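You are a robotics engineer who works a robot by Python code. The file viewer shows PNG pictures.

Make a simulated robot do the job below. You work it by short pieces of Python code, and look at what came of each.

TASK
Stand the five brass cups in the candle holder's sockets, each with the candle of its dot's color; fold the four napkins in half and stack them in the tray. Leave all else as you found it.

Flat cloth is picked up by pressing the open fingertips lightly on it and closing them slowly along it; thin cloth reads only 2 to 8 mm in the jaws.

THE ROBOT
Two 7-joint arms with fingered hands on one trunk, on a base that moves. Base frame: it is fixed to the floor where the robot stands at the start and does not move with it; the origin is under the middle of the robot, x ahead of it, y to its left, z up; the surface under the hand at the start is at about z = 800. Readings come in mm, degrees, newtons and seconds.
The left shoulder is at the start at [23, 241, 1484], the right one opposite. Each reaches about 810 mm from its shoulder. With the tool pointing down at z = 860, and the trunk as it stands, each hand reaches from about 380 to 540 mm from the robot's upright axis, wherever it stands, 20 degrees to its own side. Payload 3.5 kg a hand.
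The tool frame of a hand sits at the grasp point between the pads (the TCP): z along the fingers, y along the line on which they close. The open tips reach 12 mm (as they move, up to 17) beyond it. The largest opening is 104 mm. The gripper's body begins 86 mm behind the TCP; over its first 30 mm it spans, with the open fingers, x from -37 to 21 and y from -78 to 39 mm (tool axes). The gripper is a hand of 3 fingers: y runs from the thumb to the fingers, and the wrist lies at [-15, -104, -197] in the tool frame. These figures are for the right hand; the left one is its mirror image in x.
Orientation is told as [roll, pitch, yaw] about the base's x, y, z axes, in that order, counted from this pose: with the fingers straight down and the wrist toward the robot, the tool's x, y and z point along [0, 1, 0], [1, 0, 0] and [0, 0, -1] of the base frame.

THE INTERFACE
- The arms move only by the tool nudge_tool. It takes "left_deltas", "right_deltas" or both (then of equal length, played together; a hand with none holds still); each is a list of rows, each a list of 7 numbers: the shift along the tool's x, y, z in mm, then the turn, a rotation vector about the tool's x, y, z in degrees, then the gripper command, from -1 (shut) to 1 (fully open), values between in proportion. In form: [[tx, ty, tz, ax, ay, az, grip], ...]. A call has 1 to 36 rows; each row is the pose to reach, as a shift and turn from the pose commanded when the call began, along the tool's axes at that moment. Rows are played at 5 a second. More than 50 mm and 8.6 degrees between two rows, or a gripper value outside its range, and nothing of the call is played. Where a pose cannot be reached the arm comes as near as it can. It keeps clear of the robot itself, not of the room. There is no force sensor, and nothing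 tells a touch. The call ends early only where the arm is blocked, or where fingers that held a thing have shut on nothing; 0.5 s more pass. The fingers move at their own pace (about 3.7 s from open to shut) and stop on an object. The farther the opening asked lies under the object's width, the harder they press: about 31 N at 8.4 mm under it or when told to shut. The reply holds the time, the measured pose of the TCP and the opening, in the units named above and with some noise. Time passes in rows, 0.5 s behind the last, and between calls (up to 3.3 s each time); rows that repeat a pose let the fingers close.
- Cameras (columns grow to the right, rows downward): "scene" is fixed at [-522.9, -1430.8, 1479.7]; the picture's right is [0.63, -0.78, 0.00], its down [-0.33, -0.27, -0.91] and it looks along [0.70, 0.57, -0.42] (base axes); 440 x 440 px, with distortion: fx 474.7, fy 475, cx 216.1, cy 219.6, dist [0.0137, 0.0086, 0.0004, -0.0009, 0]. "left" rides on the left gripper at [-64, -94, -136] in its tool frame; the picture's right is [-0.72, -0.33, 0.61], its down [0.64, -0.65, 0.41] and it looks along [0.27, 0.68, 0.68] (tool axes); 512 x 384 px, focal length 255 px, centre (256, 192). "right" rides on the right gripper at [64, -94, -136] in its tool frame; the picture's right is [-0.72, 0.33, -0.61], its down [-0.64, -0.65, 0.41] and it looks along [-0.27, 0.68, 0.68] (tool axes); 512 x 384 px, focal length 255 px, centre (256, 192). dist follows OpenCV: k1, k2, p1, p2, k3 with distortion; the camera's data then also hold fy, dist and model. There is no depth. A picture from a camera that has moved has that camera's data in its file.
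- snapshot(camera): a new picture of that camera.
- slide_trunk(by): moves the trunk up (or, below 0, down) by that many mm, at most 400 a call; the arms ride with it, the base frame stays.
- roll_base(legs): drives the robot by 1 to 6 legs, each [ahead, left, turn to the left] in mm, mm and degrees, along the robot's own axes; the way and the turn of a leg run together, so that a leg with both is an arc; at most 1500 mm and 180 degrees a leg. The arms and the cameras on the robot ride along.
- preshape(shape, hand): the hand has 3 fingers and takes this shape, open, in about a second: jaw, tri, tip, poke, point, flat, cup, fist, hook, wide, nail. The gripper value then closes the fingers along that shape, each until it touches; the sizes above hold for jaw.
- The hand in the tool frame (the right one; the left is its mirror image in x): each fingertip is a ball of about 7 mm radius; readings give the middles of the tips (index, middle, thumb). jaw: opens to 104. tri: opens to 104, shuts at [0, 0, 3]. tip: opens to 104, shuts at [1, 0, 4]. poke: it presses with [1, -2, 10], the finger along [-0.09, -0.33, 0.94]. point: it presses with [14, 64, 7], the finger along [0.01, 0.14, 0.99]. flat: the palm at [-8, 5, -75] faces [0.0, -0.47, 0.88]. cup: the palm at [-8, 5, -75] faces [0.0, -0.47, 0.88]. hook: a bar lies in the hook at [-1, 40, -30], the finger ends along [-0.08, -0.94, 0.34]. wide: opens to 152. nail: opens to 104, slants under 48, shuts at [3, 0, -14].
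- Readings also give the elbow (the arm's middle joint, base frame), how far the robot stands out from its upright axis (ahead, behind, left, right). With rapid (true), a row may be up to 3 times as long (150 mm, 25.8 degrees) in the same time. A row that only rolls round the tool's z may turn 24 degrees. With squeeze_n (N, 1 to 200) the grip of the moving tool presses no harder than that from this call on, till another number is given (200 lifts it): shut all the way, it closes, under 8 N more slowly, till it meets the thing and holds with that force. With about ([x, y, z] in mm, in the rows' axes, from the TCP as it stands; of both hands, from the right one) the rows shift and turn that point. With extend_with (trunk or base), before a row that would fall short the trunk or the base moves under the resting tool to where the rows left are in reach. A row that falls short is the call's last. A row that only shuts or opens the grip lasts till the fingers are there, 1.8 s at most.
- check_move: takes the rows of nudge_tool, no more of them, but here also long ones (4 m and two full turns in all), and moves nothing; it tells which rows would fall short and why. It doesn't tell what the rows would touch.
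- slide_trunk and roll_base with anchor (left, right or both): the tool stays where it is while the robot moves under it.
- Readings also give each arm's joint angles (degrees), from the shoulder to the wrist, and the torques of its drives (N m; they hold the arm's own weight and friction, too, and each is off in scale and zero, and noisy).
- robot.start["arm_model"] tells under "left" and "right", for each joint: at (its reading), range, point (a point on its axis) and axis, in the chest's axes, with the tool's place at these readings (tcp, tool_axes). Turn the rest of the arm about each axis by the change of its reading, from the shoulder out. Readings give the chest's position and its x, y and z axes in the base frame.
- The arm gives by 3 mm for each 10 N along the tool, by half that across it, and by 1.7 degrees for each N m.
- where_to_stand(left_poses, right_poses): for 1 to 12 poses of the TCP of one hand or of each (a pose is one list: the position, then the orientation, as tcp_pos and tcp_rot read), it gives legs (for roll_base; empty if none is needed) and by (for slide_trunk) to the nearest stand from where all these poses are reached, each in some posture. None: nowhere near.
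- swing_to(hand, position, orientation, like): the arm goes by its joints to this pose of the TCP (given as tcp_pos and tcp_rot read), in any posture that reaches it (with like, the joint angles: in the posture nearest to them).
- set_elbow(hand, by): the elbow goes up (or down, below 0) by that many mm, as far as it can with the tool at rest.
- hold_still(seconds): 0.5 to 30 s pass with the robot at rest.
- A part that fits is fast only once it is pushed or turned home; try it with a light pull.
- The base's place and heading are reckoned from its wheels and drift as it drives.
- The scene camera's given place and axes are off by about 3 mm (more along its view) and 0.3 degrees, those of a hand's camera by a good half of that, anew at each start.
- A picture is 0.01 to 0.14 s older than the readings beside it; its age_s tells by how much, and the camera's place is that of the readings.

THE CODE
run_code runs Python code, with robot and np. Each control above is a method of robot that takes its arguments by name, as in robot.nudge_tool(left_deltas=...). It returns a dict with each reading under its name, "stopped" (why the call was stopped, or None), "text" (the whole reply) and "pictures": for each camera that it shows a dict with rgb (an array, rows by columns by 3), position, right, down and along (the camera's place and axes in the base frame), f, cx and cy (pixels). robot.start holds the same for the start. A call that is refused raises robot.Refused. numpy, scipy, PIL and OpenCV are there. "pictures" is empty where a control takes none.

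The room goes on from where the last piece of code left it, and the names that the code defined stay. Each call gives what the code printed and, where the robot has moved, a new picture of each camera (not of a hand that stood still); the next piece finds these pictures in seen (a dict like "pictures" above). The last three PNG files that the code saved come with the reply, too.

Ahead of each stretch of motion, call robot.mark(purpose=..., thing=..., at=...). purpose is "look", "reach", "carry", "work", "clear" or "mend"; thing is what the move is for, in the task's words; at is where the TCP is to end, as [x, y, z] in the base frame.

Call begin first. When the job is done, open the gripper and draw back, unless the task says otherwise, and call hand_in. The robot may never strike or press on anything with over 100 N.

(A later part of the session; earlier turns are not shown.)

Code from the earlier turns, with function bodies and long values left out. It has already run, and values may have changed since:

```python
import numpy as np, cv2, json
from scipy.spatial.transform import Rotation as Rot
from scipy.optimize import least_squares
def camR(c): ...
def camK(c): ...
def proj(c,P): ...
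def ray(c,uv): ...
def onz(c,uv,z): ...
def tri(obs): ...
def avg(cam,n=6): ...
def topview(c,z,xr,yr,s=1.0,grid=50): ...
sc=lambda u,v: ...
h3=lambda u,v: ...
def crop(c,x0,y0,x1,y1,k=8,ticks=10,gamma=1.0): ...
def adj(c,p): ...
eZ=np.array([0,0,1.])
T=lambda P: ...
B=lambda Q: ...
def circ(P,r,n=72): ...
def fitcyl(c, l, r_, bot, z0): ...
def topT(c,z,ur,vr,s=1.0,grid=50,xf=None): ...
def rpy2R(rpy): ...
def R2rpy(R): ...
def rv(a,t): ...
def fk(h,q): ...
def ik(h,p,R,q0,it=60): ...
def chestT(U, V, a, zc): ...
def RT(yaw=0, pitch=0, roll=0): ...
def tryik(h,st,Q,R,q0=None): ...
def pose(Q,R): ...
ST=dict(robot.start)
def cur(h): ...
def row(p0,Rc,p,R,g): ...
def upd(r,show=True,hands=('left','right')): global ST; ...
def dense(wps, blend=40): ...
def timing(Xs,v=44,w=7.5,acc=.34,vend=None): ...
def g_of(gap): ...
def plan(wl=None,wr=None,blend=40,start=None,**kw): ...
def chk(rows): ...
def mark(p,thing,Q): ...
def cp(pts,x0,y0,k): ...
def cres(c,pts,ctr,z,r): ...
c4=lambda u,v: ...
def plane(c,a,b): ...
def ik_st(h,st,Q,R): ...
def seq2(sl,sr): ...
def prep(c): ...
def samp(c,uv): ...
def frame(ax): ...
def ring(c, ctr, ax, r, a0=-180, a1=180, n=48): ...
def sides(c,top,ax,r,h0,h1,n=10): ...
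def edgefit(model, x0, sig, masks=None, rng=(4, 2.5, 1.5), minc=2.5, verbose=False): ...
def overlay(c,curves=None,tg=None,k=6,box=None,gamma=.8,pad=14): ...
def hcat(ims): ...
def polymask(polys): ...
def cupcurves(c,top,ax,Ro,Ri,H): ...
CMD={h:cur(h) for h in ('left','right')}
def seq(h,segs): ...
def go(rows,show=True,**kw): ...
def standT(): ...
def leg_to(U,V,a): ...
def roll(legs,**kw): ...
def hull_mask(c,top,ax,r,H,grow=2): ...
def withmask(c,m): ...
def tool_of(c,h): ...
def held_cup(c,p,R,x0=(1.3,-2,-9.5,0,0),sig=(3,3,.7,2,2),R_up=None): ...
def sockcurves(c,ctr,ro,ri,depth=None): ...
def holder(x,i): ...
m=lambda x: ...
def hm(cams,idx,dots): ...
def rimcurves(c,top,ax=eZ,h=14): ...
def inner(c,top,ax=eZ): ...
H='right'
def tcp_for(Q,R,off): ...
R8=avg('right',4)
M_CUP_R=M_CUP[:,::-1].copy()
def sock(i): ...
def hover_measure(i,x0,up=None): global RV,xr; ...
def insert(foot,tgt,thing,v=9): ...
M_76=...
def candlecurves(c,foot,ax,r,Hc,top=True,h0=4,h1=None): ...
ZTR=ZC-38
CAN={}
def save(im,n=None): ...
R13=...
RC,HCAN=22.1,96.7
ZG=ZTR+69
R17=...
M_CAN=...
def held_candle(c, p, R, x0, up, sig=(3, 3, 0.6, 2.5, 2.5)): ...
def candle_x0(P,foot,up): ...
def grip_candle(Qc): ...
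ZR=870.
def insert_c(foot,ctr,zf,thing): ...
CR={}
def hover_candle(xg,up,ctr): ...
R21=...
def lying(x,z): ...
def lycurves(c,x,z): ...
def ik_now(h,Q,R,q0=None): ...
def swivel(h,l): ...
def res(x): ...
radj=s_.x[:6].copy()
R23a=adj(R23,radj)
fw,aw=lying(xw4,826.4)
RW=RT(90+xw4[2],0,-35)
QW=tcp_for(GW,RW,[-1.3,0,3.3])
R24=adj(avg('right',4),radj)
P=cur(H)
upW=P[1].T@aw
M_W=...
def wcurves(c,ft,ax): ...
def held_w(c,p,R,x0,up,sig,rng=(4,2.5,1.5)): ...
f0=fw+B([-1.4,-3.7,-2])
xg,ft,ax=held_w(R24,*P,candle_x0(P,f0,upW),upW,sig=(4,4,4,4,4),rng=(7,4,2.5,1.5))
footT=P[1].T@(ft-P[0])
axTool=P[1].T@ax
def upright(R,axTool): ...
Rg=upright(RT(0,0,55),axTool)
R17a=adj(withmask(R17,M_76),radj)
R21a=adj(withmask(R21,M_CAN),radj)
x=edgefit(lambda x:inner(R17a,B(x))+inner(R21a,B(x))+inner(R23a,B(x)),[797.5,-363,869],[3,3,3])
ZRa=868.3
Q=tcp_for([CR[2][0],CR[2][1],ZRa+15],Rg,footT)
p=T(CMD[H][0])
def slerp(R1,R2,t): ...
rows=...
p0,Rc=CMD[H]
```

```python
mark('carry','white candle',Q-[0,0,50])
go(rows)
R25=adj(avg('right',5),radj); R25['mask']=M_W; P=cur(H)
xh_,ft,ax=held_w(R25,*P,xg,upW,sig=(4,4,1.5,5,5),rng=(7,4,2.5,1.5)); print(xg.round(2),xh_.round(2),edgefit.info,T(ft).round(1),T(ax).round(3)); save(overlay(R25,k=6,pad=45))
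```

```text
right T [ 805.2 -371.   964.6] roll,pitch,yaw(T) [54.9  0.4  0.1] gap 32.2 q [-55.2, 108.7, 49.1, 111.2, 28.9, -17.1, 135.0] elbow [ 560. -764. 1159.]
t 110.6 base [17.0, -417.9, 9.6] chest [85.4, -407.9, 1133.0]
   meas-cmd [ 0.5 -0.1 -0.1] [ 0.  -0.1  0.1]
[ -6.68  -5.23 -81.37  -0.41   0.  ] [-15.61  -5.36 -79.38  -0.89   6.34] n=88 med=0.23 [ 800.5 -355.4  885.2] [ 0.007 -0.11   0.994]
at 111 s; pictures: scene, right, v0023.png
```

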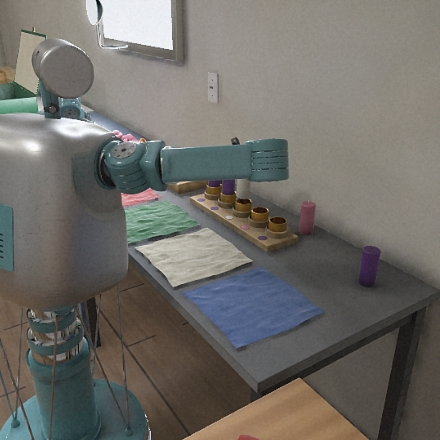

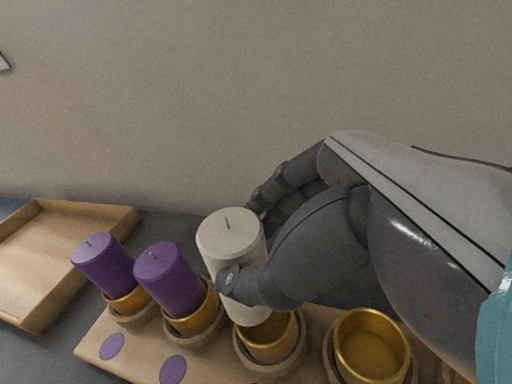

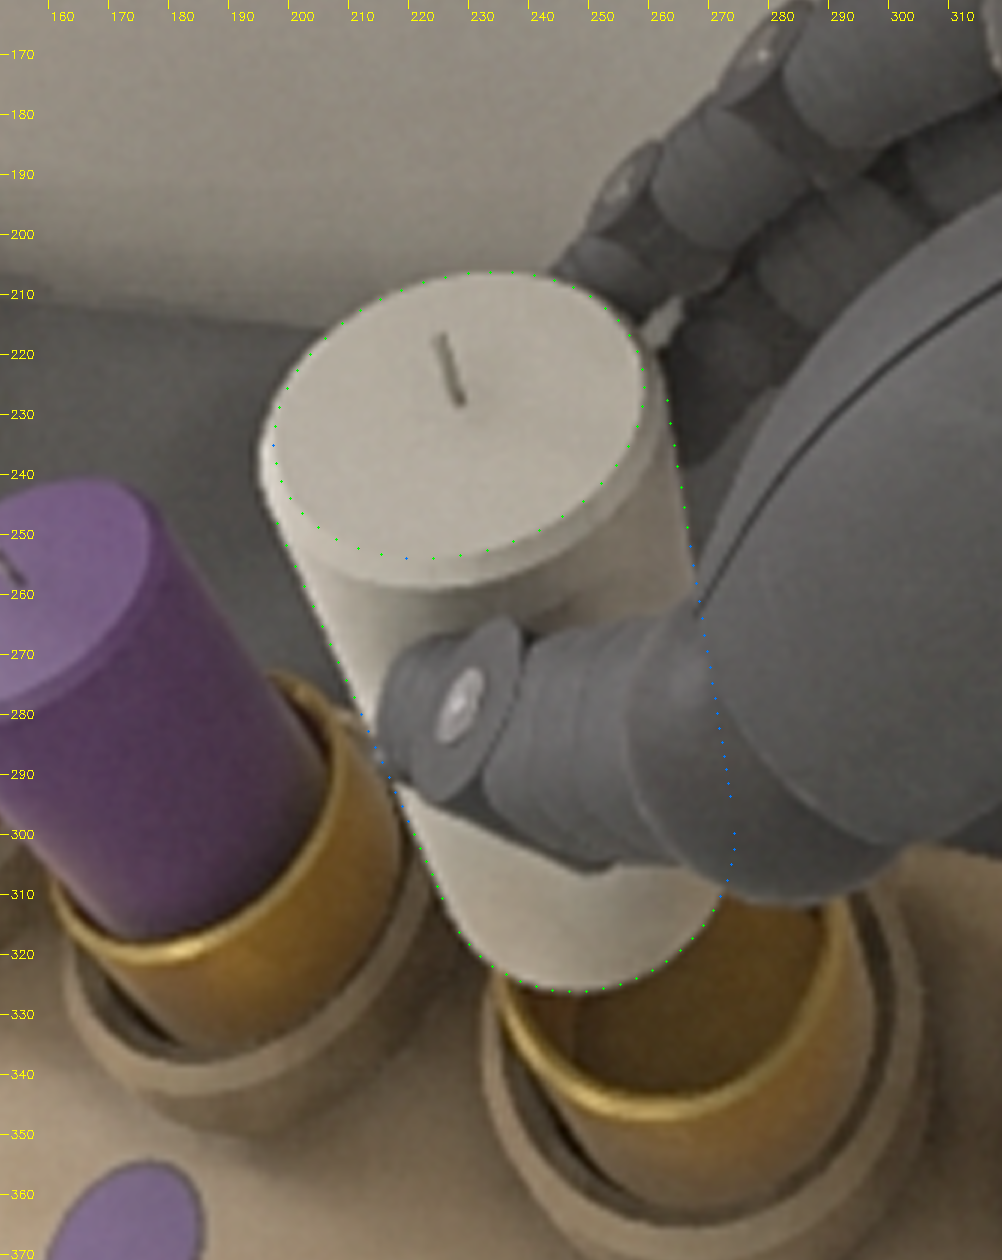

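```python
R25s=withmask(R25,M_W|hull_mask(R25,ft+ax*HCAN,ax,RC,HCAN))
xc=edgefit(lambda x:inner(R25s,B(x)),[799,-364,ZRa],[3,3,.01]); print('cup',xc.round(1),edgefit.info)
footT=P[1].T@(ft-P[0]); axTool=P[1].T@ax
Rg=upright(P[1],axTool); Q=tcp_for([xc[0],xc[1],ZRa+7],Rg,footT)-T(P[0]-CMD[H][0])
go(seq(H,[('m',[(Q,Rg,-1)],dict(v=8,w=4,acc=.6))]))
R26=adj(avg('right',5),radj); R26['mask']=M_W; P=cur(H)
xh2,ft,ax=held_w(R26,*P,xh_,upW,sig=(4,4,1.5,5,5)); print(xh2.round(2),edgefit.info,T(ft).round(1),T(ax).round(3)); im=overlay(R26,k=6,pad=35)
R26s=withmask(R26,M_W|hull_mask(R26,ft+ax*HCAN,ax,RC,HCAN))
xc2=edgefit(lambda x:inner(R26s,B(x)),xc,[3,3,.01]); print('cup',xc2.round(1),edgefit.info); save(hcat([im,overlay(R26s,k=7)]))
```

```text
cup [ 796.8 -365.3  868.3] n=26 med=0.28
right T [ 800.8 -371.9  956.4] roll,pitch,yaw(T) [48.7  0.8 -0. ] gap 32.2 q [-49.8, 111.4, 43.8, 112.7, 34.2, -21.9, 129.6] elbow [ 564. -757. 1173.]
t 111.8 base [17.0, -417.9, 9.6] chest [85.4, -407.9, 1133.0]
   meas-cmd [0.4 0.1 0.3] [ 0.1 -0.  -0.2]
[-15.85  -5.28 -79.22  -0.82   6.61] n=87 med=0.23 [ 796.8 -364.7  875.9] [-0.002 -0.007  1.   ]
cup [ 797.1 -365.4  868.3] n=19 med=0.33
at 112 s; pictures: scene, right, v0024.png
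```

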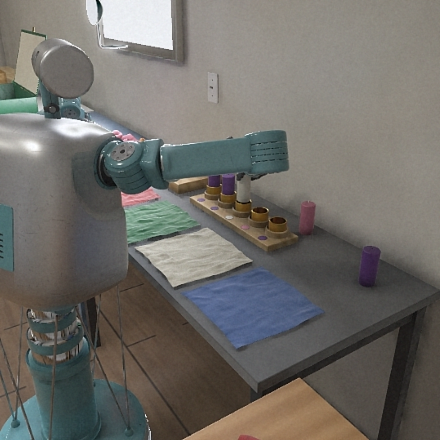

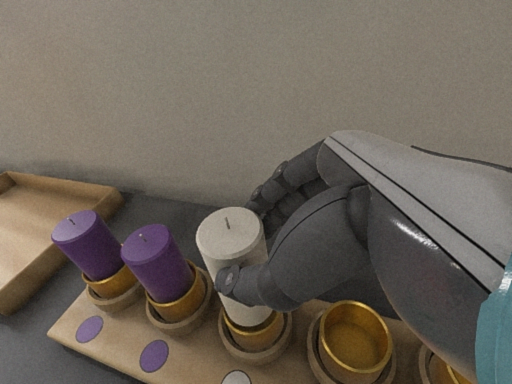

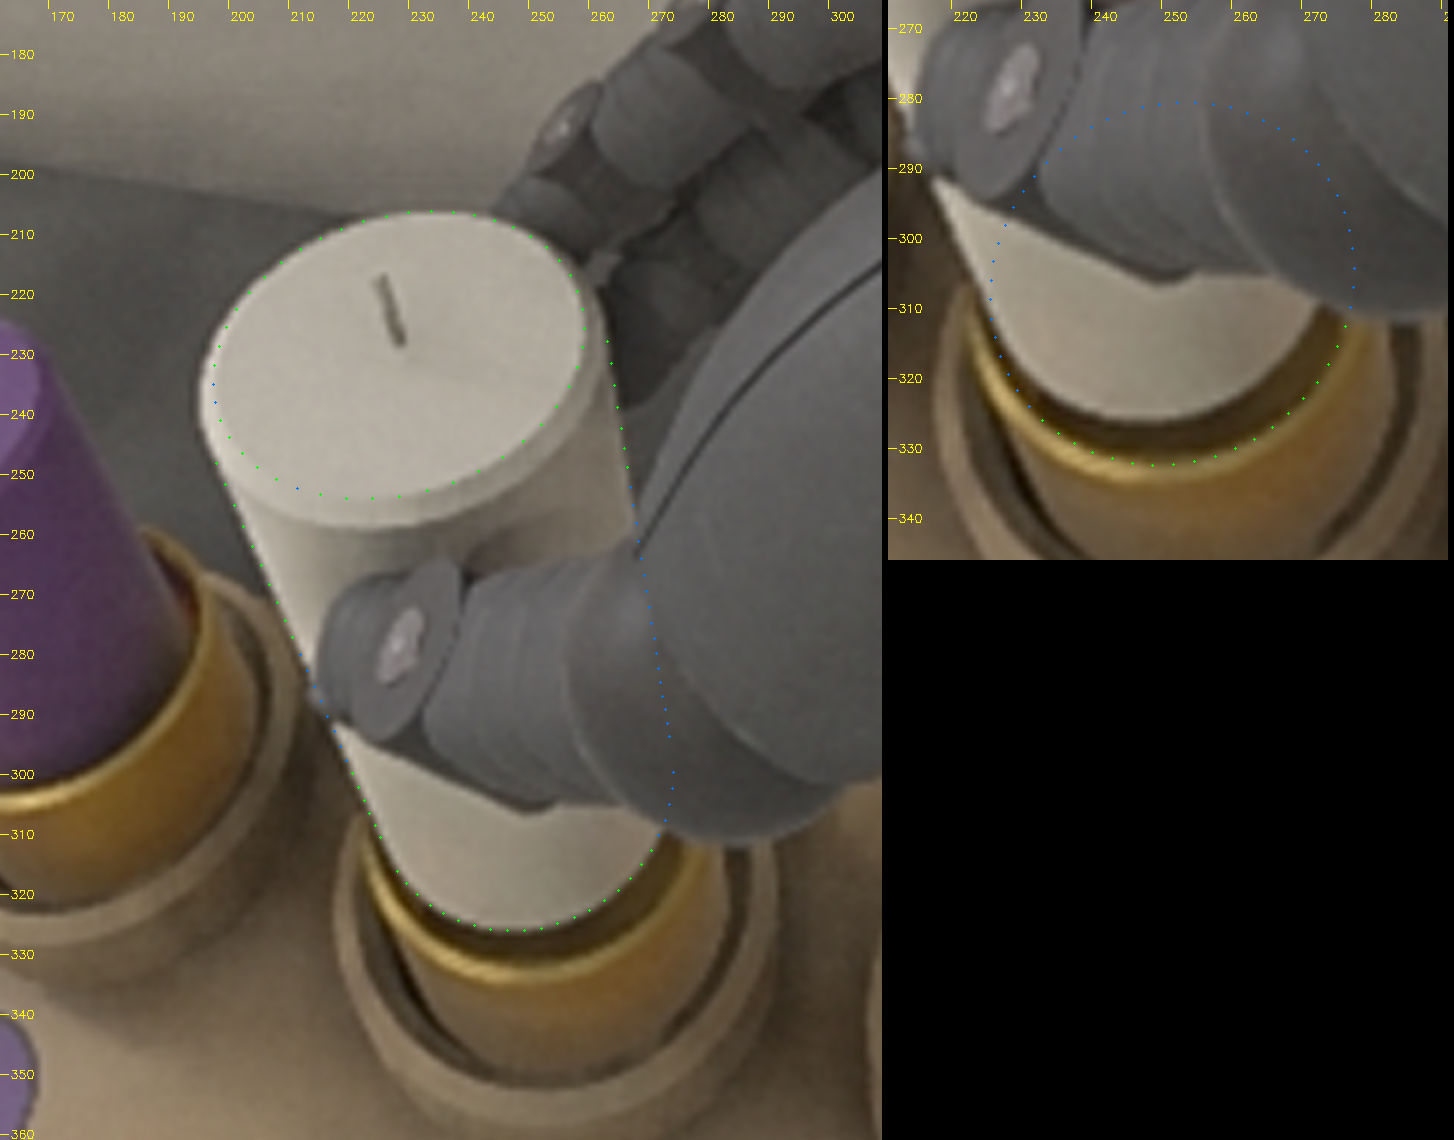

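```python
d=insert_c(T(ft),xc2,833.3,'white candle')
R27=adj(avg('right',3),radj); save(crop(R27,170,190,320,370,4))
Q0=T(CMD[H][0]); Rg=CMD[H][1]
x=edgefit(lambda x:sum([candlecurves(c,B([x[0],x[1],ZTR]),eZ,RC,HCAN) for c in (withmask(R8,M_CUP_R),withmask(R13,M_CUP_R))],[]),[907,-551],[5,5]); print('pink',x.round(1),edgefit.info)
RP=RT(58,0,-12); QP=tcp_for([906.3,-551.2,ZG],RP,[-1.3,-3.5,3.3])
rows=seq(H,[('g',g_of(62)),('m',[(Q0+[0,-42,55],Rg,g_of(66)),([860,-510,990],slerp(Rg,RP,.6),g_of(68)),(QP+[-3,0,80],RP,g_of(68)),(QP,RP,g_of(66))],dict(blend=[30,50,35],vend=.1))])
r=chk(rows)
```

```text
right T [ 801.4 -372.5  915.2] roll,pitch,yaw(T) [48.8  0.9  0.1] gap 32.2 q [-58.2, 112.7, 45.1, 110.3, 16.3, -20.2, 144.8] elbow [ 573. -749. 1158.]
t 113.8 base [17.1, -417.9, 9.6] chest [85.0, -407.8, 1132.9]
   meas-cmd [0.8 0.2 1.7] [ 0.2 -0.1 -0.1]
pink [ 906.6 -550. ] n=82 med=0.49
{'right_deltas': 21}
every row is in reach
right fingertips at the last pose, as now bent (base frame): [[714.0, -777.0, 873.0], [722.0, -791.0, 876.0], [677.0, -814.0, 875.0]]
at 114 s; pictures: scene, right, v0025.png
```

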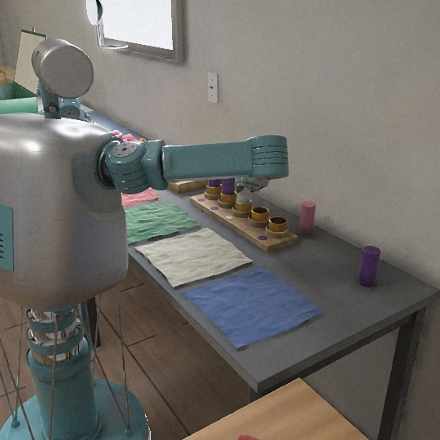

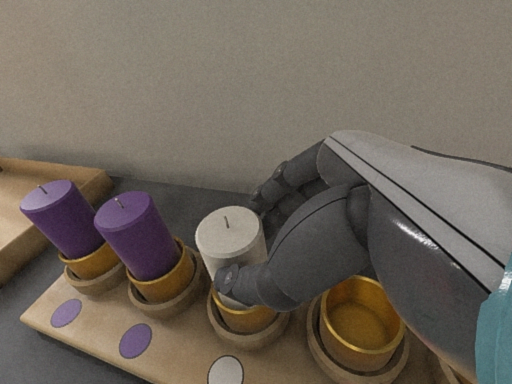

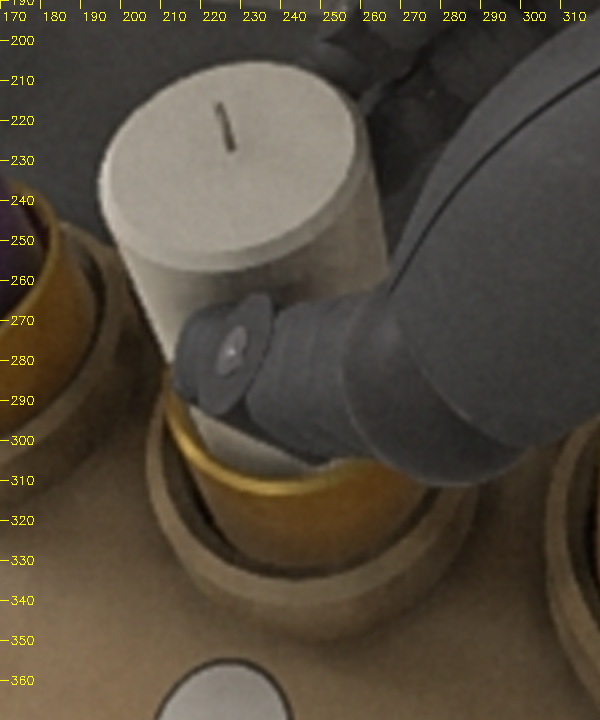

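```python
mark('reach','pink candle',QP); go(rows)
R28=avg('right',3); R28['mask']=M_76
x=edgefit(lambda x:candlecurves(R28,B([x[0],x[1],ZTR]),eZ,RC,HCAN),[906.5,-551],[5,5]); print(x.round(1),edgefit.info); save(overlay(R28,k=5,pad=30)); CAN['pink']=x
```

```text
right T [ 907.1 -547.4  877.6] roll,pitch,yaw(T) [-12.    0.2  57.9] gap 67.6 q [-44.3, 134.9, 5.8, 71.9, 8.7, 22.8, 95.1] elbow [ 599. -669. 1227.]
t 119.5 base [17.0, -417.9, 9.6] chest [85.4, -407.9, 1132.6]
   meas-cmd [ 0.6 -0.3 -0.1] [ 0.2 -0.1 -0.1]
[ 906.5 -551.7] n=50 med=0.22
at 119 s; pictures: scene, right, v0026.png
```

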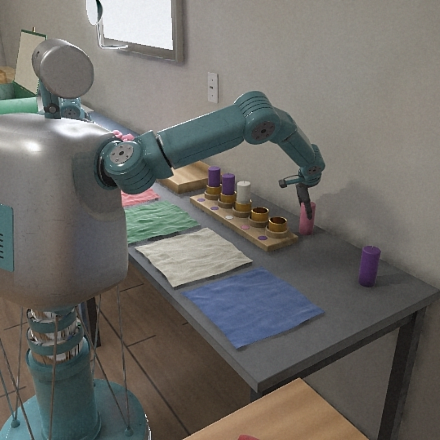

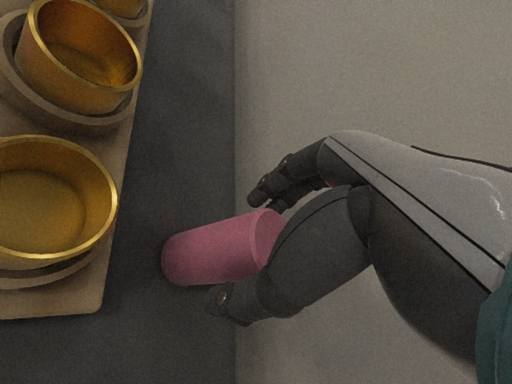

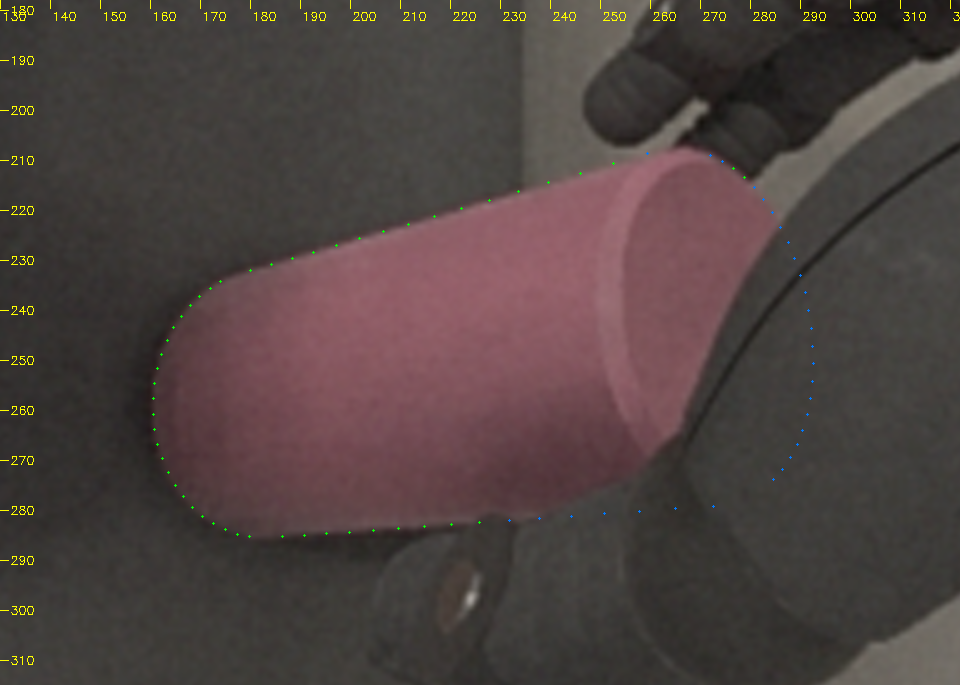

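```python
x=edgefit(lambda x:inner(R28,B(x)),[798,-450,ZR],[3,3,.01]); print('cup4',x.round(1),edgefit.info); CR[3]=x
x=edgefit(lambda x:inner(R28,B(x)),[798,-538,ZR],[3,3,.01]); print('cup5',x.round(1),edgefit.info); CR[4]=x
xg,up,footT,axT,im=grip_candle(CAN['pink'])
if 33<ST['right_finger_gap']<44 and axT[2]>.998:
    Rg=RT(30,0,-12); Q=tcp_for([CR[3][0],CR[3][1],ZR+10],Rg,footT); p=T(CMD[H][0])
    mark('carry','pink candle',Q-[0,0,45])
    rows=seq(H,[('m',[(p+[-3,0,103],RP,-1),(Q+[0,0,30],Rg,-1),(Q,Rg,-1)],dict(v=36,vend=.12,blend=[32,27]))])
    r=chk(rows)
    if 'every row' in r['text']:
        go(rows); R29,foot,axT,ctr=hover_candle(xg,up,CR[3])
```

```text
cup4 [ 798.7 -449.7  870. ] n=33 med=0.31
cup5 [ 798.3 -537.4  870. ] n=30 med=0.47
right T [ 906.9 -547.3  877.4] roll,pitch,yaw(T) [-12.    0.2  57.8] gap 36.5 q [-44.3, 134.9, 5.8, 71.9, 8.7, 22.8, 95.1] elbow [ 599. -669. 1227.]
t 121.4 base [17.0, -417.9, 9.6] chest [85.3, -407.8, 1132.6]
   meas-cmd [ 0.4 -0.1 -0.3] [ 0.2 -0.1 -0.2]
grasp [  1.98  -4.75 -71.57  -0.59   0.61] n=50 med=0.21 [ 906.1 -552.4  805.8] [0.014 0.003 1.   ]
{'right_deltas': 13}
right hand would fall short: row 7, 8, 9, 10, 11, 12, 13 (row 7: joint 2, 7 at its end (1 is at the shoulder); short by 8.0 mm and 2.0 degrees; another posture of the arm reaches the last pose; with extend_with the robot looks for a place from which the rows are in reach)
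right fingertips at the last pose, as now bent (base frame): [[652.0, -657.0, 947.0], [656.0, -674.0, 950.0], [602.0, -674.0, 949.0]]
at 121 s; pictures: scene, right
```

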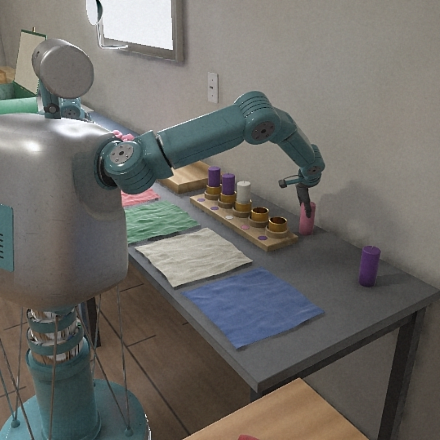

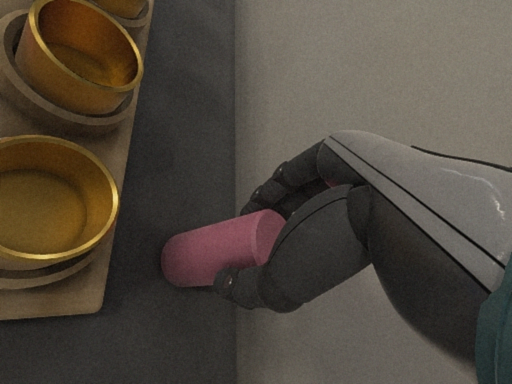

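```python
def swiv_q(h,q):
    return swivel(h,{**ST,h+'_joint angles':q})
def ik_sw(h,p,R,sw,q0):
    c=np.array(ST['chest position']); Rc=np.array(ST['chest axes']).T; pl=Rc.T@(p-c); Rl=Rc.T@R
    def f(q):
        P,Rq,_,_=fk(h,q); return np.r_[P-pl,200*Rot.from_matrix(Rq@Rl.T).as_rotvec(),3*(swiv_q(h,q)[0]-sw)]
    s=least_squares(f,q0); return s.x,np.linalg.norm(s.fun)
q=np.array(ST['right_joint angles']); print(np.round(swiv_q(H,q)))
for name,(pp,RR) in {'now':cur(H)}.items():
    qq=q.copy()
    for sw in np.arange(round(swiv_q(H,q)[0]),35,-2.5):
        qq,e=ik_sw(H,pp,RR,sw,qq)
        if sw%10<2.5: print(name,sw,qq.round(),round(e,1),round(swiv_q(H,qq)[3]))
```

```text
[ 151.  503.  147. 1227. 1073.]
now 151.0 [-44. 135.   6.  72.   9.  23.  95.] 0.0 1227
now 141.0 [-46. 129.  15.  72. -14.  23. 111.] 0.0 1213
now 131.0 [-49. 124.  26.  72. -34.  26. 124.] 0.0 1195
now 121.0 [-55. 119.  39.  72. -51.  30. 134.] 0.0 1175
now 111.0 [-64. 116.  56.  72. -64.  35. 140.] 0.0 1152
now 101.0 [-76. 113.  75.  72. -74.  40. 144.] 0.0 1127
now 91.0 [-91. 113.  97.  72. -84.  46. 146.] 0.0 1102
now 81.0 [-104.  114.  117.   72.  -92.   52.  146.] 0.0 1077
now 71.0 [-115.  118.  135.   72.  -99.   59.  145.] 0.0 1052
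now 61.0 [-122.  122.  149.   72. -106.   64.  144.] 0.0 1029
now 51.0 [-126.  127.  161.   72. -114.   70.  141.] 0.0 1008
now 41.0 [-128.  133.  171.   72. -121.   76.  138.] 0.0 989
at 121 s; pictures: none, as the robot has not moved
```

```python
p=T(CMD[H][0])
for yw in (40,50,58,66):
    Rg=RT(yw,0,-12); Q=tcp_for([CR[3][0],CR[3][1],ZR+10],Rg,footT)
    rows=seq(H,[('m',[(p+[-3,0,92],RP,-1),(Q+[0,0,18],Rg,-1),(Q,Rg,-1)],dict(v=36,vend=.12,blend=[22,15])),('m',[(Q-[0,0,45],Rg,-1)],dict(v=10))])
    print(yw,robot.check_move(**rows)['text'].split('\n')[0])
    for sw in (140,120,100,80,60,45):
        qq=q.copy()
        for t in np.linspace(0,1,12)[1:]:
            qq,e=ik_sw(H,B(p+(Q-p)*t),slerp(RP,Rg,t),151+(min(sw,151)-151)*0+(140-151)*t,qq)
        for s2 in np.arange(140,sw-1,-2.5): qq,e=ik_sw(H,B(Q),Rg,s2,qq)
        print('   ',sw,qq.round())
```

```text
40 right hand would fall short: row 8, 9, 10, 11, 12, 13, 14, 15, 16, 17, 18, 19, 20, 21 (row 8: joint 2, 7 at its end (1 is at the shoulder); short by 9.0 mm and 1.0 degrees; another posture of the arm reaches the last pose; with extend_with the robot looks for a place from which the rows are in reach)
    140 [ -23.  140.   13.  110. -104.   25.  232.]
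    120 [ -32.  125.   31.  110. -108.   41.  223.]
    100 [ -55.  115.   64.  110. -113.   57.  216.]
    80 [ -94.  114.  112.  110. -120.   72.  207.]
    60 [-119.  124.  147.  110. -129.   86.  197.]
    45 [-127.  135.  162.  110. -137.   96.  189.]
50 right hand would fall short: row 10, 11, 12, 13, 14, 15, 16, 17, 18, 19, 20, 21 (row 10: joint 2, 7 at its end (1 is at the shoulder); short by 9.0 mm and 1.0 degrees; another posture of the arm reaches the last pose; with extend_with the robot looks for a place from which the rows are in reach)
    140 [-22. 139.  10. 108. -91.  18. 210.]
    120 [-30. 124.  29. 108. -99.  35. 206.]
    100 [ -53.  113.   62.  108. -106.   51.  201.]
    80 [ -95.  112.  113.  108. -114.   67.  194.]
    60 [-120.  123.  149.  108. -123.   82.  186.]
    45 [-128.  133.  164.  108. -130.   92.  179.]
58 every row is in reach
    140 [-22. 138.   9. 106. -70.  15. 181.]
    120 [-29. 123.  28. 106. -89.  31. 189.]
    100 [-53. 112.  61. 106. -99.  48. 188.]
    80 [ -95.  111.  114.  106. -107.   64.  183.]
    60 [-121.  122.  150.  106. -117.   79.  177.]
    45 [-128.  132.  165.  106. -124.   90.  170.]
66 every row is in reach
    140 [-22. 137.   8. 104. -43.  15. 147.]
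    120 [-29. 123.  27. 104. -75.  29. 169.]
    100 [-53. 111.  61. 104. -90.  45. 173.]
    80 [ -95.  111.  114.  104. -100.   62.  171.]
    60 [-121.  121.  150.  104. -110.   77.  167.]
    45 [-128.  132.  166.  104. -118.   88.  161.]
at 121 s; pictures: scene
```

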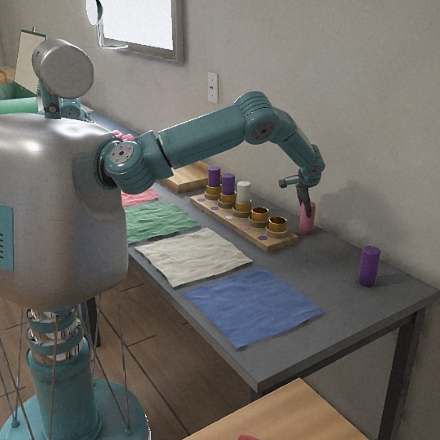

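```python
Rg=RT(59,0,-12); Q=tcp_for([CR[3][0],CR[3][1],ZR+10],Rg,footT)
rows=seq(H,[('m',[(p+[-3,0,94],RP,-1),(Q+[0,0,20],Rg,-1),(Q,Rg,-1)],dict(v=28,vend=.12,blend=[22,16]))])
r=chk(rows)
if 'every row' in r['text']:
    go(rows); R29,foot,axT,ctr=hover_candle(xg,up,CR[3])
```

```text
{'right_deltas': 15}
every row is in reach
right fingertips at the last pose, as now bent (base frame): [[643.0, -646.0, 947.0], [654.0, -658.0, 950.0], [607.0, -685.0, 949.0]]
right T [ 799.8 -444.4  951.9] roll,pitch,yaw(T) [-11.9   0.1  59. ] gap 36.3 q [-21.0, 146.6, 0.9, 105.9, -23.9, 7.4, 140.4] elbow [ 548. -645. 1327.]
t 124.9 base [17.0, -417.9, 9.6] chest [85.3, -407.9, 1133.0]
   meas-cmd [0.2 0.1 0.3] [0.1 0.  0. ]
hover [  0.92  -4.21 -71.68  -0.35   1.87] n=50 med=0.22 foot [ 798.25 -448.49  880.22] [ 0.034 -0.011  0.999]
cup [ 796.4 -452.9  870. ] n=26 med=0.23
at 125 s; pictures: scene, right, v0027.png
```

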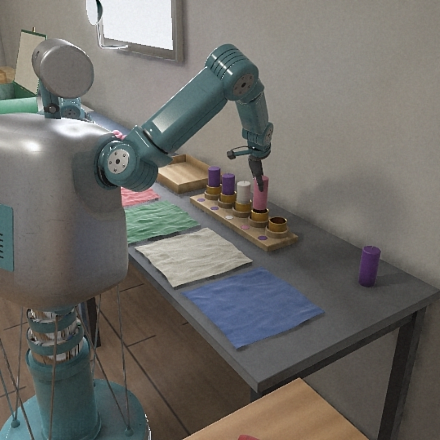

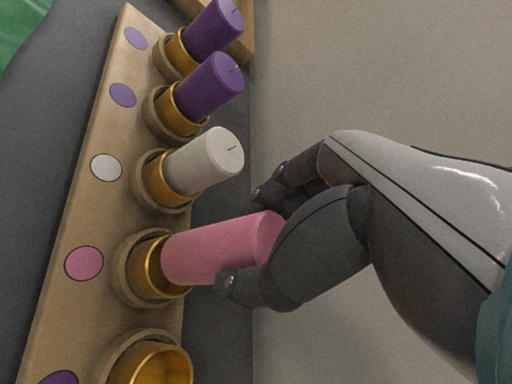

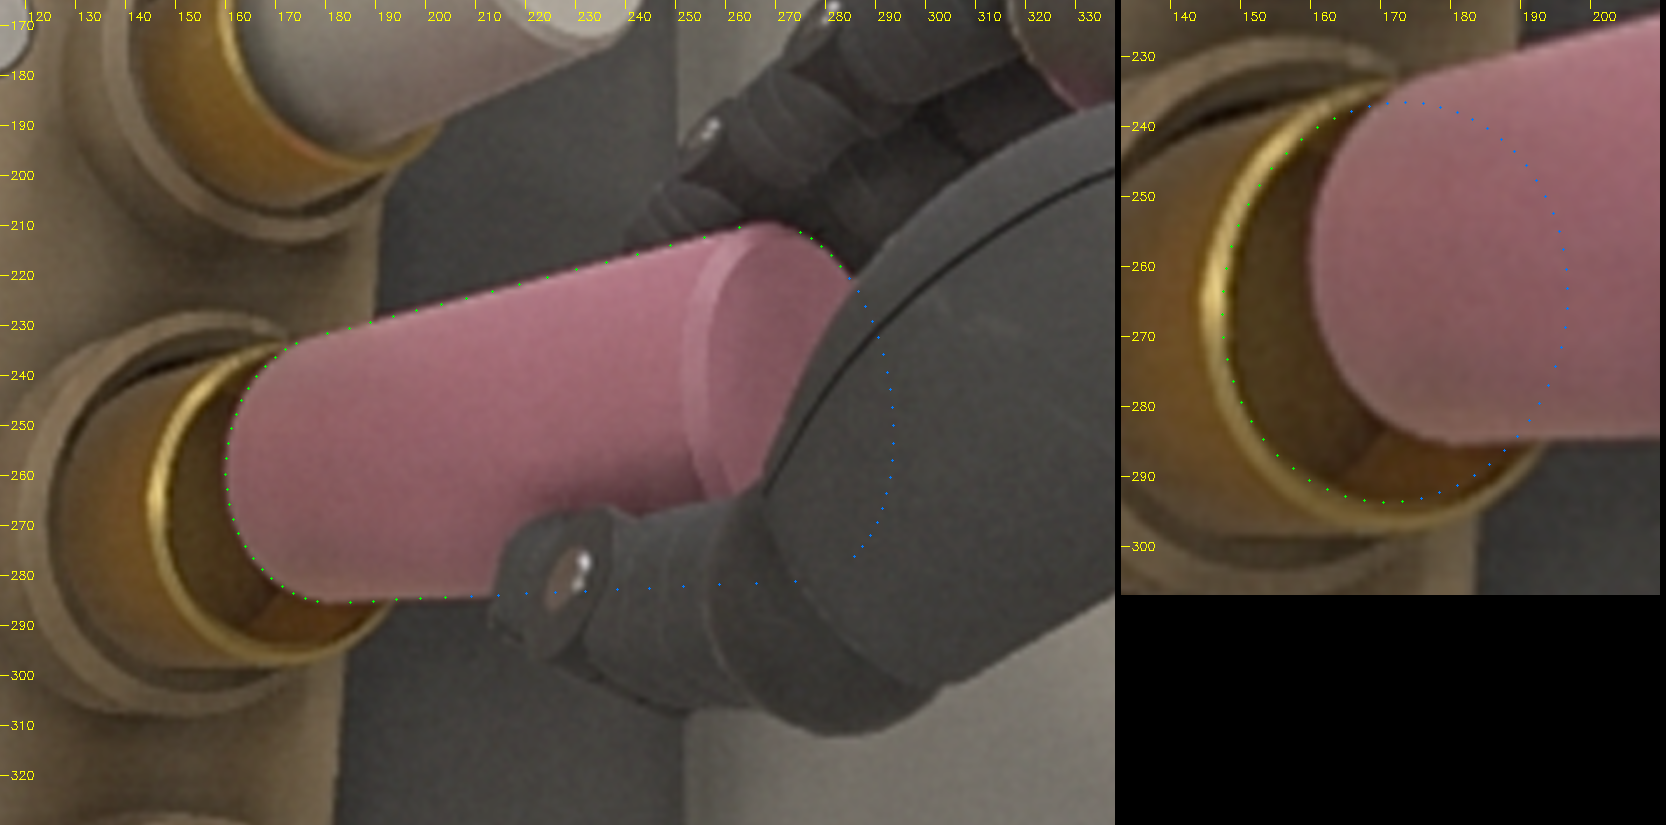

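```python
def insert2(foot,axT,ctr,zf,thing,check=True):
    p,R=cur(H); fT=R.T@(B(foot)-p); aT=R.T@B(axT); Rn=upright(R,aT); off=T(p-CMD[H][0])
    Rc_=Rn@R.T@CMD[H][1]
    Q1=tcp_for([ctr[0],ctr[1],foot[2]-3],Rn,fT)-off; Q2=tcp_for([ctr[0],ctr[1],zf],Rn,fT)-off
    rows=seq(H,[('m',[(Q1,Rc_,-1),(Q2,Rc_,-1)],dict(v=9,acc=.22,vend=.25,blend=2.5))])
    r=robot.check_move(**rows)
    if 'every row' not in r['text']: print(r['text']); return None
    mark('carry',thing,Q2); go(rows); return T(cur(H)[0]-CMD[H][0])
d=insert2(foot,axT,ctr,834.8,'pink candle')
R30=avg('right',3); save(crop(R30,130,120,330,330,4))
```

```text
right T [ 797.2 -449.4  908. ] roll,pitch,yaw(T) [-13.2   0.4  59.3] gap 36.3 q [-26.8, 146.6, -0.4, 107.7, -52.1, -1.5, 166.3] elbow [ 565. -636. 1310.]
t 126.9 base [17.0, -417.9, 9.6] chest [85.4, -407.9, 1132.8]
   meas-cmd [ 1.9 -1.4  1.9] [0.4 0.7 0.3]
at 127 s; pictures: scene, right, v0028.png
```

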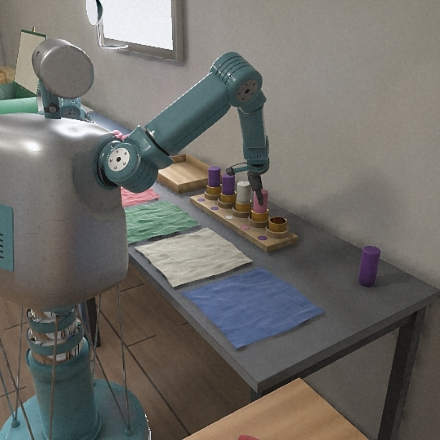

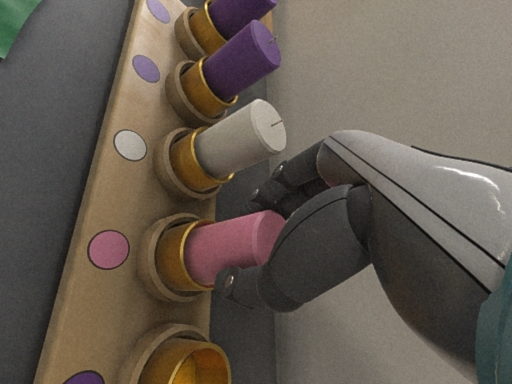

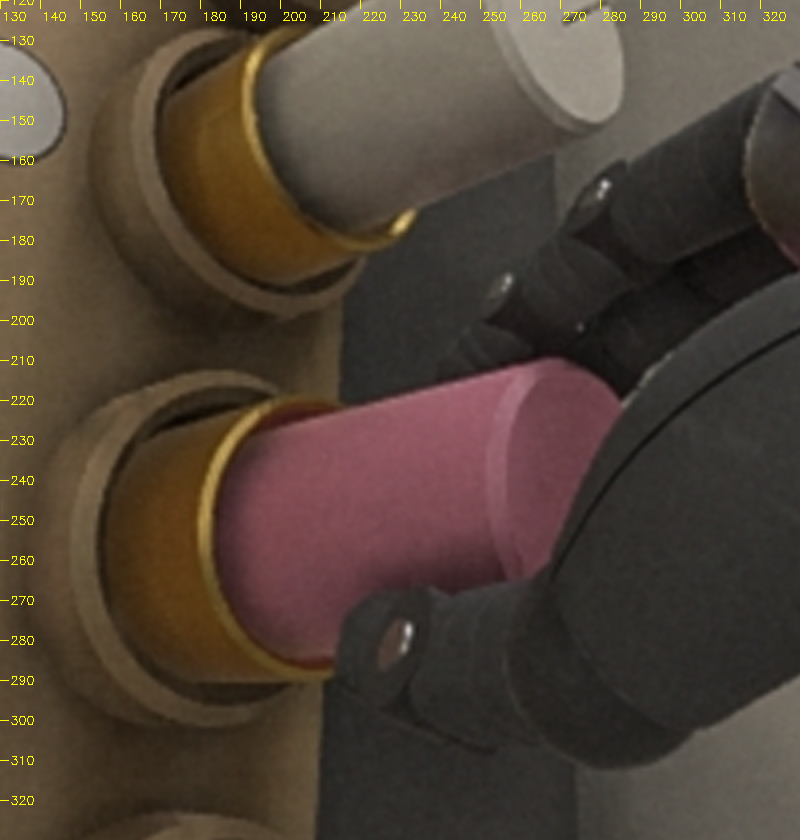

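```python
q=np.array(ST['right_joint angles']); print(np.round(swiv_q(H,q)))
c_=np.array(ST['chest position']); Rc_=np.array(ST['chest axes']).T
def fkT(h,q):
    c_=np.array(ST['chest position']); Rc_=np.array(ST['chest axes']).T
    P,R,pts,_=fk(h,q); return T(Rc_@P+c_),Rc_@R,T(pts@Rc_.T+c_)
qa=q.copy(); p=T(cur(H)[0]); Ra=cur(H)[1]
QA=np.array([775,-490,1000.])
for t in np.linspace(0,1,8)[1:]: qa,e,_=ik(H,Rc_.T@(B(p+(QA-p)*t)-c_),Rc_.T@Ra,qa)
print('A',qa.round(),e)
for QB_,yw in (([790,-830,1000],10),([830,-850,985],20)):
    qb,e=ik_sw(H,B(QB_),RT(yw),50,np.array([15,55,45,75,40,-90,-15.])); print('B',qb.round(),round(e,2))
    for t in np.linspace(0,1,9):
        P_,R_,pts=fkT(H,qa+(qb-qa)*t); print('  ',P_.round(),'z',T(R_[:,2]).round(2),'elbow',pts[3].round(),'wrist',pts[5].round())
RP=RT(45); QP=tcp_for([840,-854.2,ZG],RP,[-1.3,-3.5,3.3])
Q0=T(CMD[H][0]); Rg=CMD[H][1]
rows=seq(H,[('g',g_of(56)),('m',[(Q0+[0,0,70],Rg,g_of(60)),(QP+[0,0,95],RP,g_of(68)),(QP,RP,g_of(66))],dict(blend=[25,45],vend=.1))]); r=chk(rows)
```

```text
[ 154.  389.  217. 1310. 1103.]
A [ -4. 136.  -2. 113. -53.  18. 162.] 0.003399978032421037
B [-12.  71.  62.  84.  71. -87.  -8.] 0.0
   [ 775. -490. 1000.] z [ 0.2  -0.11 -0.97] elbow [ 502. -718. 1330.] wrist [ 695. -566. 1195.]
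   [ 821. -431. 1071.] z [ 0.44  0.21 -0.87] elbow [ 510. -743. 1301.] wrist [ 707. -568. 1207.]
   [ 874. -434. 1158.] z [ 0.68  0.34 -0.65] elbow [ 513. -766. 1269.] wrist [ 717. -580. 1221.]
   [ 923. -499. 1225.] z [ 0.86  0.23 -0.46] elbow [ 513. -786. 1235.] wrist [ 726. -604. 1234.]
   [ 952. -605. 1243.] z [ 0.89 -0.02 -0.45] elbow [ 509. -804. 1200.] wrist [ 731. -640. 1244.]
   [ 951. -713. 1207.] z [ 0.76 -0.23 -0.6 ] elbow [ 500. -818. 1164.] wrist [ 733. -686. 1247.]
   [ 918. -791. 1135.] z [ 0.51 -0.28 -0.82] elbow [ 487. -828. 1127.] wrist [ 727. -741. 1242.]
   [ 860. -826. 1058.] z [ 0.22 -0.17 -0.96] elbow [ 470. -835. 1091.] wrist [ 714. -801. 1225.]
   [ 790. -830. 1000.] z [-0.  0. -1.] elbow [ 450. -837. 1055.] wrist [ 690. -863. 1197.]
B [ 14.  77.  35.  62.  76. -83. -29.] 0.0
   [ 775. -490. 1000.] z [ 0.2  -0.11 -0.97] elbow [ 502. -718. 1330.] wrist [ 695. -566. 1195.]
   [ 843. -459. 1090.] z [ 0.5   0.16 -0.85] elbow [ 501. -746. 1306.] wrist [ 714. -585. 1222.]
   [ 908. -493. 1192.] z [ 0.78  0.21 -0.59] elbow [ 499. -771. 1280.] wrist [ 729. -614. 1246.]
   [ 954. -588. 1266.] z [ 0.92  0.01 -0.39] elbow [ 497. -791. 1250.] wrist [ 739. -653. 1265.]
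   [ 969. -714. 1281.] z [ 0.87 -0.29 -0.39] elbow [ 495. -807. 1218.] wrist [ 746. -699. 1276.]
   [ 955. -825. 1231.] z [ 0.67 -0.47 -0.58] elbow [ 493. -819. 1184.] wrist [ 749. -750. 1274.]
   [ 920. -885. 1142.] z [ 0.39 -0.43 -0.82] elbow [ 491. -825. 1149.] wrist [ 748. -804. 1259.]
   [ 875. -888. 1050.] z [ 0.14 -0.24 -0.96] elbow [ 490. -826. 1113.] wrist [ 744. -855. 1228.]
   [ 830. -850.  985.] z [-0.  0. -1.] elbow [ 490. -821. 1077.] wrist [ 737. -900. 1182.]
{'right_deltas': 20}
right hand would fall short: row 16, 17, 18, 19, 20 (row 16: joint 1 at its end (1 is at the shoulder); short by 20.0 mm and 0.0 degrees; the last pose is in reach with the trunk moved by -50.0 mm; with extend_with the robot looks for a place from which the rows are in reach)
right fingertips at the last pose, as now bent (base frame): [[567.0, -1052.0, 873.0], [575.0, -1066.0, 873.0], [523.0, -1081.0, 874.0]]
at 127 s; pictures: scene
```

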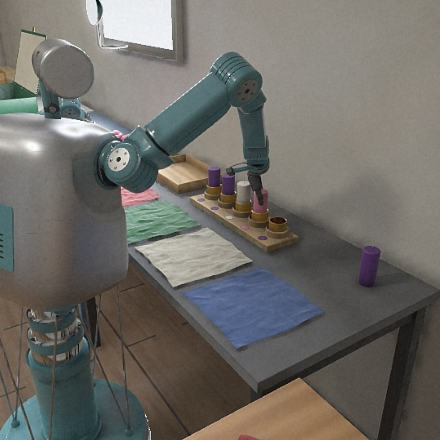

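```python
p0,Rc=CMD[H]
for yw,rl in ((15,0),(22,0),(30,0),(22,-10),(30,-12)):
    RP=RT(yw,0,rl); QP=tcp_for([840,-854.2,ZG],RP,[-1.3,-3.5,3.3]); Rg5=RT(52,0,rl); Q5=tcp_for([797,-540,ZR+10+69],Rg5,[-1.3,-4.5,3.3])
    W=[(Q0+[0,0,70],Rg),(QP+[0,0,90],RP),(QP,RP),(QP+[0,0,90],RP),(Q5+[0,0,15],Rg5),(Q5,Rg5),(Q5-[0,0,45],Rg5),(Q5+[0,0,30],Rg5)]
    r=robot.check_move(right_deltas=[row(p0,Rc,B(a),b,0) for a,b in W]); print(yw,rl,r['text'].split('\n')[0])
```

```text
15 0 every row is in reach
22 0 every row is in reach
30 0 every row is in reach
22 -10 every row is in reach
30 -12 every row is in reach
at 127 s; pictures: scene
```

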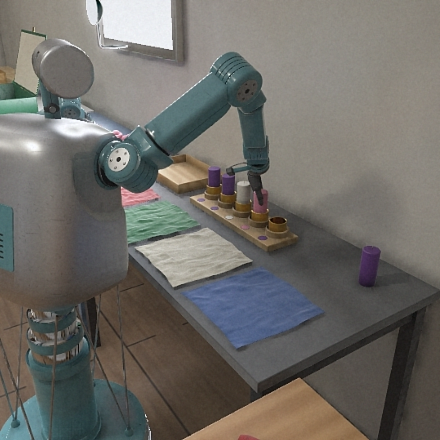

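```python
RP=RT(24); QP=tcp_for([840,-854.2,ZG],RP,[-1.3,-3.5,3.3])
rows=seq(H,[('g',g_of(56)),('m',[(Q0+[0,0,85],Rg,g_of(58)),(QP+[0,0,100],RP,g_of(68)),(QP,RP,g_of(66))],dict(blend=[32,45],vend=.1,acc=.25))]); r=chk(rows)
if 'every row' in r['text']:
    mark('reach','purple candle',QP); go(rows)
    R31=avg('right',3); R31['mask']=M_76
    x=edgefit(lambda x:candlecurves(R31,B([x[0],x[1],ZTR]),eZ,RC,HCAN),[840,-854.2],[5,5]); print(x.round(1),edgefit.info); save(overlay(R31,k=5,pad=30)); CAN['purp3']=x
```

```text
{'right_deltas': 21}
every row is in reach
right fingertips at the last pose, as now bent (base frame): [[572.0, -1060.0, 873.0], [575.0, -1077.0, 873.0], [521.0, -1072.0, 874.0]]
right T [ 847.6 -852.8  877. ] roll,pitch,yaw(T) [ 0.6 -0.1 24.6] gap 67.2 q [-23.8, 97.1, 5.9, 48.6, -33.4, 47.9, 123.4] elbow [ 508. -814. 1146.]
t 132.6 base [17.0, -417.9, 9.6] chest [85.1, -407.9, 1133.2]
   meas-cmd [ 5.  -1.2 -1. ] [0.5 0.3 0.6]
[ 837.6 -855.1] n=45 med=0.24
at 133 s; pictures: scene, right, v0029.png
```

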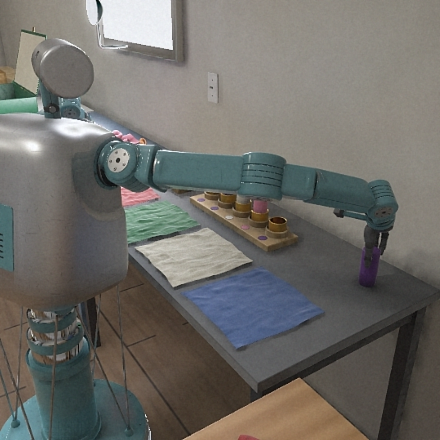

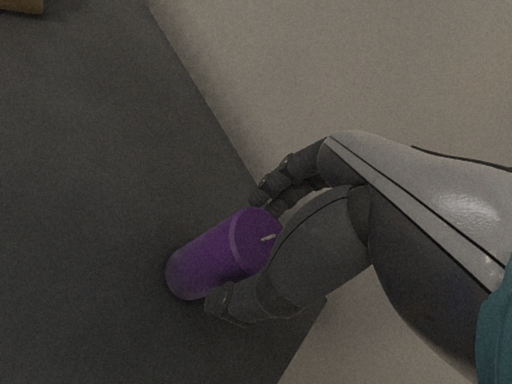

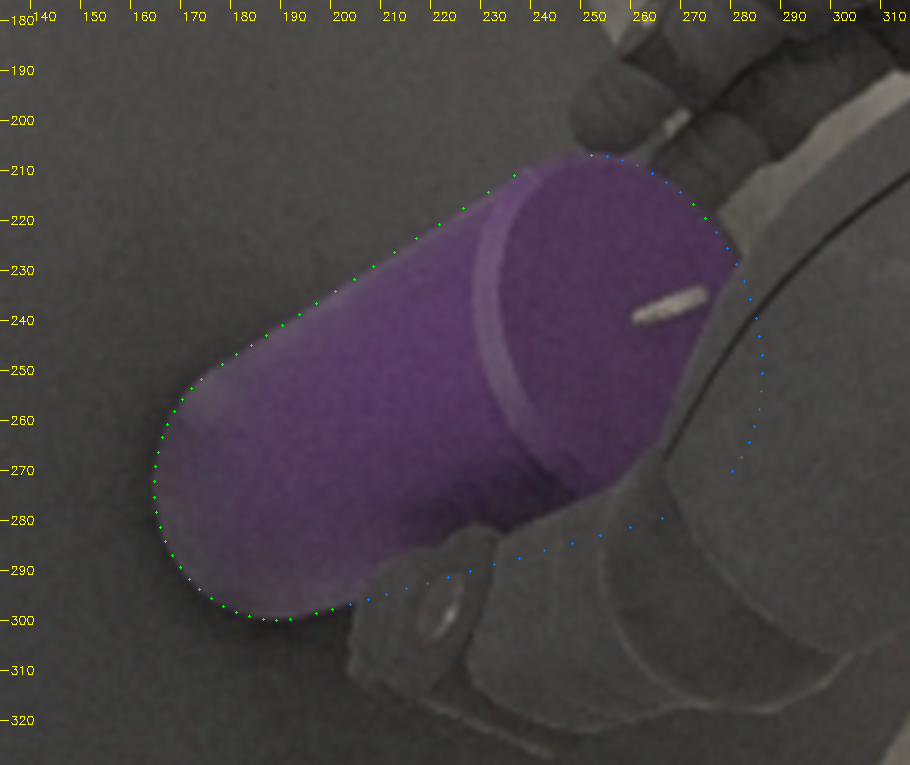

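```python
CMD[H]=cur(H)
RP=RT(24.6); QP=tcp_for([CAN['purp3'][0],CAN['purp3'][1],ZG],RP,[-1.3,-4,3.3]); print(QP)
go(seq(H,[('m',[(QP,RP,g_of(60))],dict(v=8,acc=.8))]))
R30m=withmask(R30,M_CAN); R29m=withmask(R29,M_CAN)
x=edgefit(lambda x:inner(R29m,B(x))+inner(R30m,B(x)),[797,-540,ZR],[3,3,.01]); print('cup5',x.round(1),edgefit.info); CR[4]=x
xg,up,footT,axT,im=grip_candle(CAN['purp3']); save(im)
if 33<ST['right_finger_gap']<44 and axT[2]>.998:
    Rg=RT(52); Q=tcp_for([CR[4][0],CR[4][1],ZR+10],Rg,footT); p=T(CMD[H][0])
    rows=seq(H,[('m',[(p+[0,0,85],RP,-1),(Q+[0,0,24],Rg,-1),(Q,Rg,-1)],dict(v=38,vend=.12,blend=[50,20]))])
    r=chk(rows)
    if 'every row' in r['text']:
        mark('carry','purple candle',Q-[0,0,45]); go(rows); R32,foot,axT,ctr=hover_candle(xg,up,CR[4])
```

```text
[ 840.72633448 -852.28081737  878.        ]
right T [ 840.6 -852.5  877.9] roll,pitch,yaw(T) [ 0.  -0.1 24.6] gap 60.3 q [-0.8, 95.6, -13.6, 53.0, -39.3, 46.9, 126.5] elbow [ 496. -823. 1146.]
t 133.7 base [17.1, -417.9, 9.6] chest [85.1, -407.8, 1133.2]
   meas-cmd [-0.1 -0.2 -0.1] [-0.   0.1 -0. ]
cup5 [ 796.9 -540.1  870. ] n=53 med=0.27
right T [ 840.7 -852.6  878.1] roll,pitch,yaw(T) [ 0.  -0.2 24.6] gap 35.6 q [-1.0, 95.6, -13.5, 52.9, -39.3, 46.9, 126.5] elbow [ 496. -823. 1146.]
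t 135.4 base [17.0, -417.9, 9.6] chest [85.1, -407.9, 1133.2]
   meas-cmd [-0.1 -0.3  0.1] [-0.1  0.2 -0. ]
grasp [  1.06  -4.2  -72.4   -0.78   0.38] n=51 med=0.05 [ 837.3 -855.3  805.7] [ 0.015 -0.     1.   ]
{'right_deltas': 17}
every row is in reach
right fingertips at the last pose, as now bent (base frame): [[617.0, -734.0, 948.0], [627.0, -749.0, 948.0], [577.0, -768.0, 949.0]]
right T [ 800.1 -536.1  952.2] roll,pitch,yaw(T) [ 0.2 -0.  51.8] gap 35.4 q [-12.4, 124.3, -1.4, 98.8, -35.5, 26.9, 144.7] elbow [ 528. -748. 1274.]
t 139.3 base [17.1, -417.9, 9.6] chest [85.0, -408.0, 1133.7]
   meas-cmd [ 1.7  0.3 -0.2] [ 0.1  0.2 -0.2]
hover [  1.91  -4.85 -72.45  -1.01  -0.69] n=52 med=0.23 foot [ 798.6  -540.69  879.73] [0.002 0.016 1.   ]
cup [ 796.5 -540.5  870. ] n=24 med=0.20
at 139 s; pictures: scene, right, v0030.png, v0031.png
```

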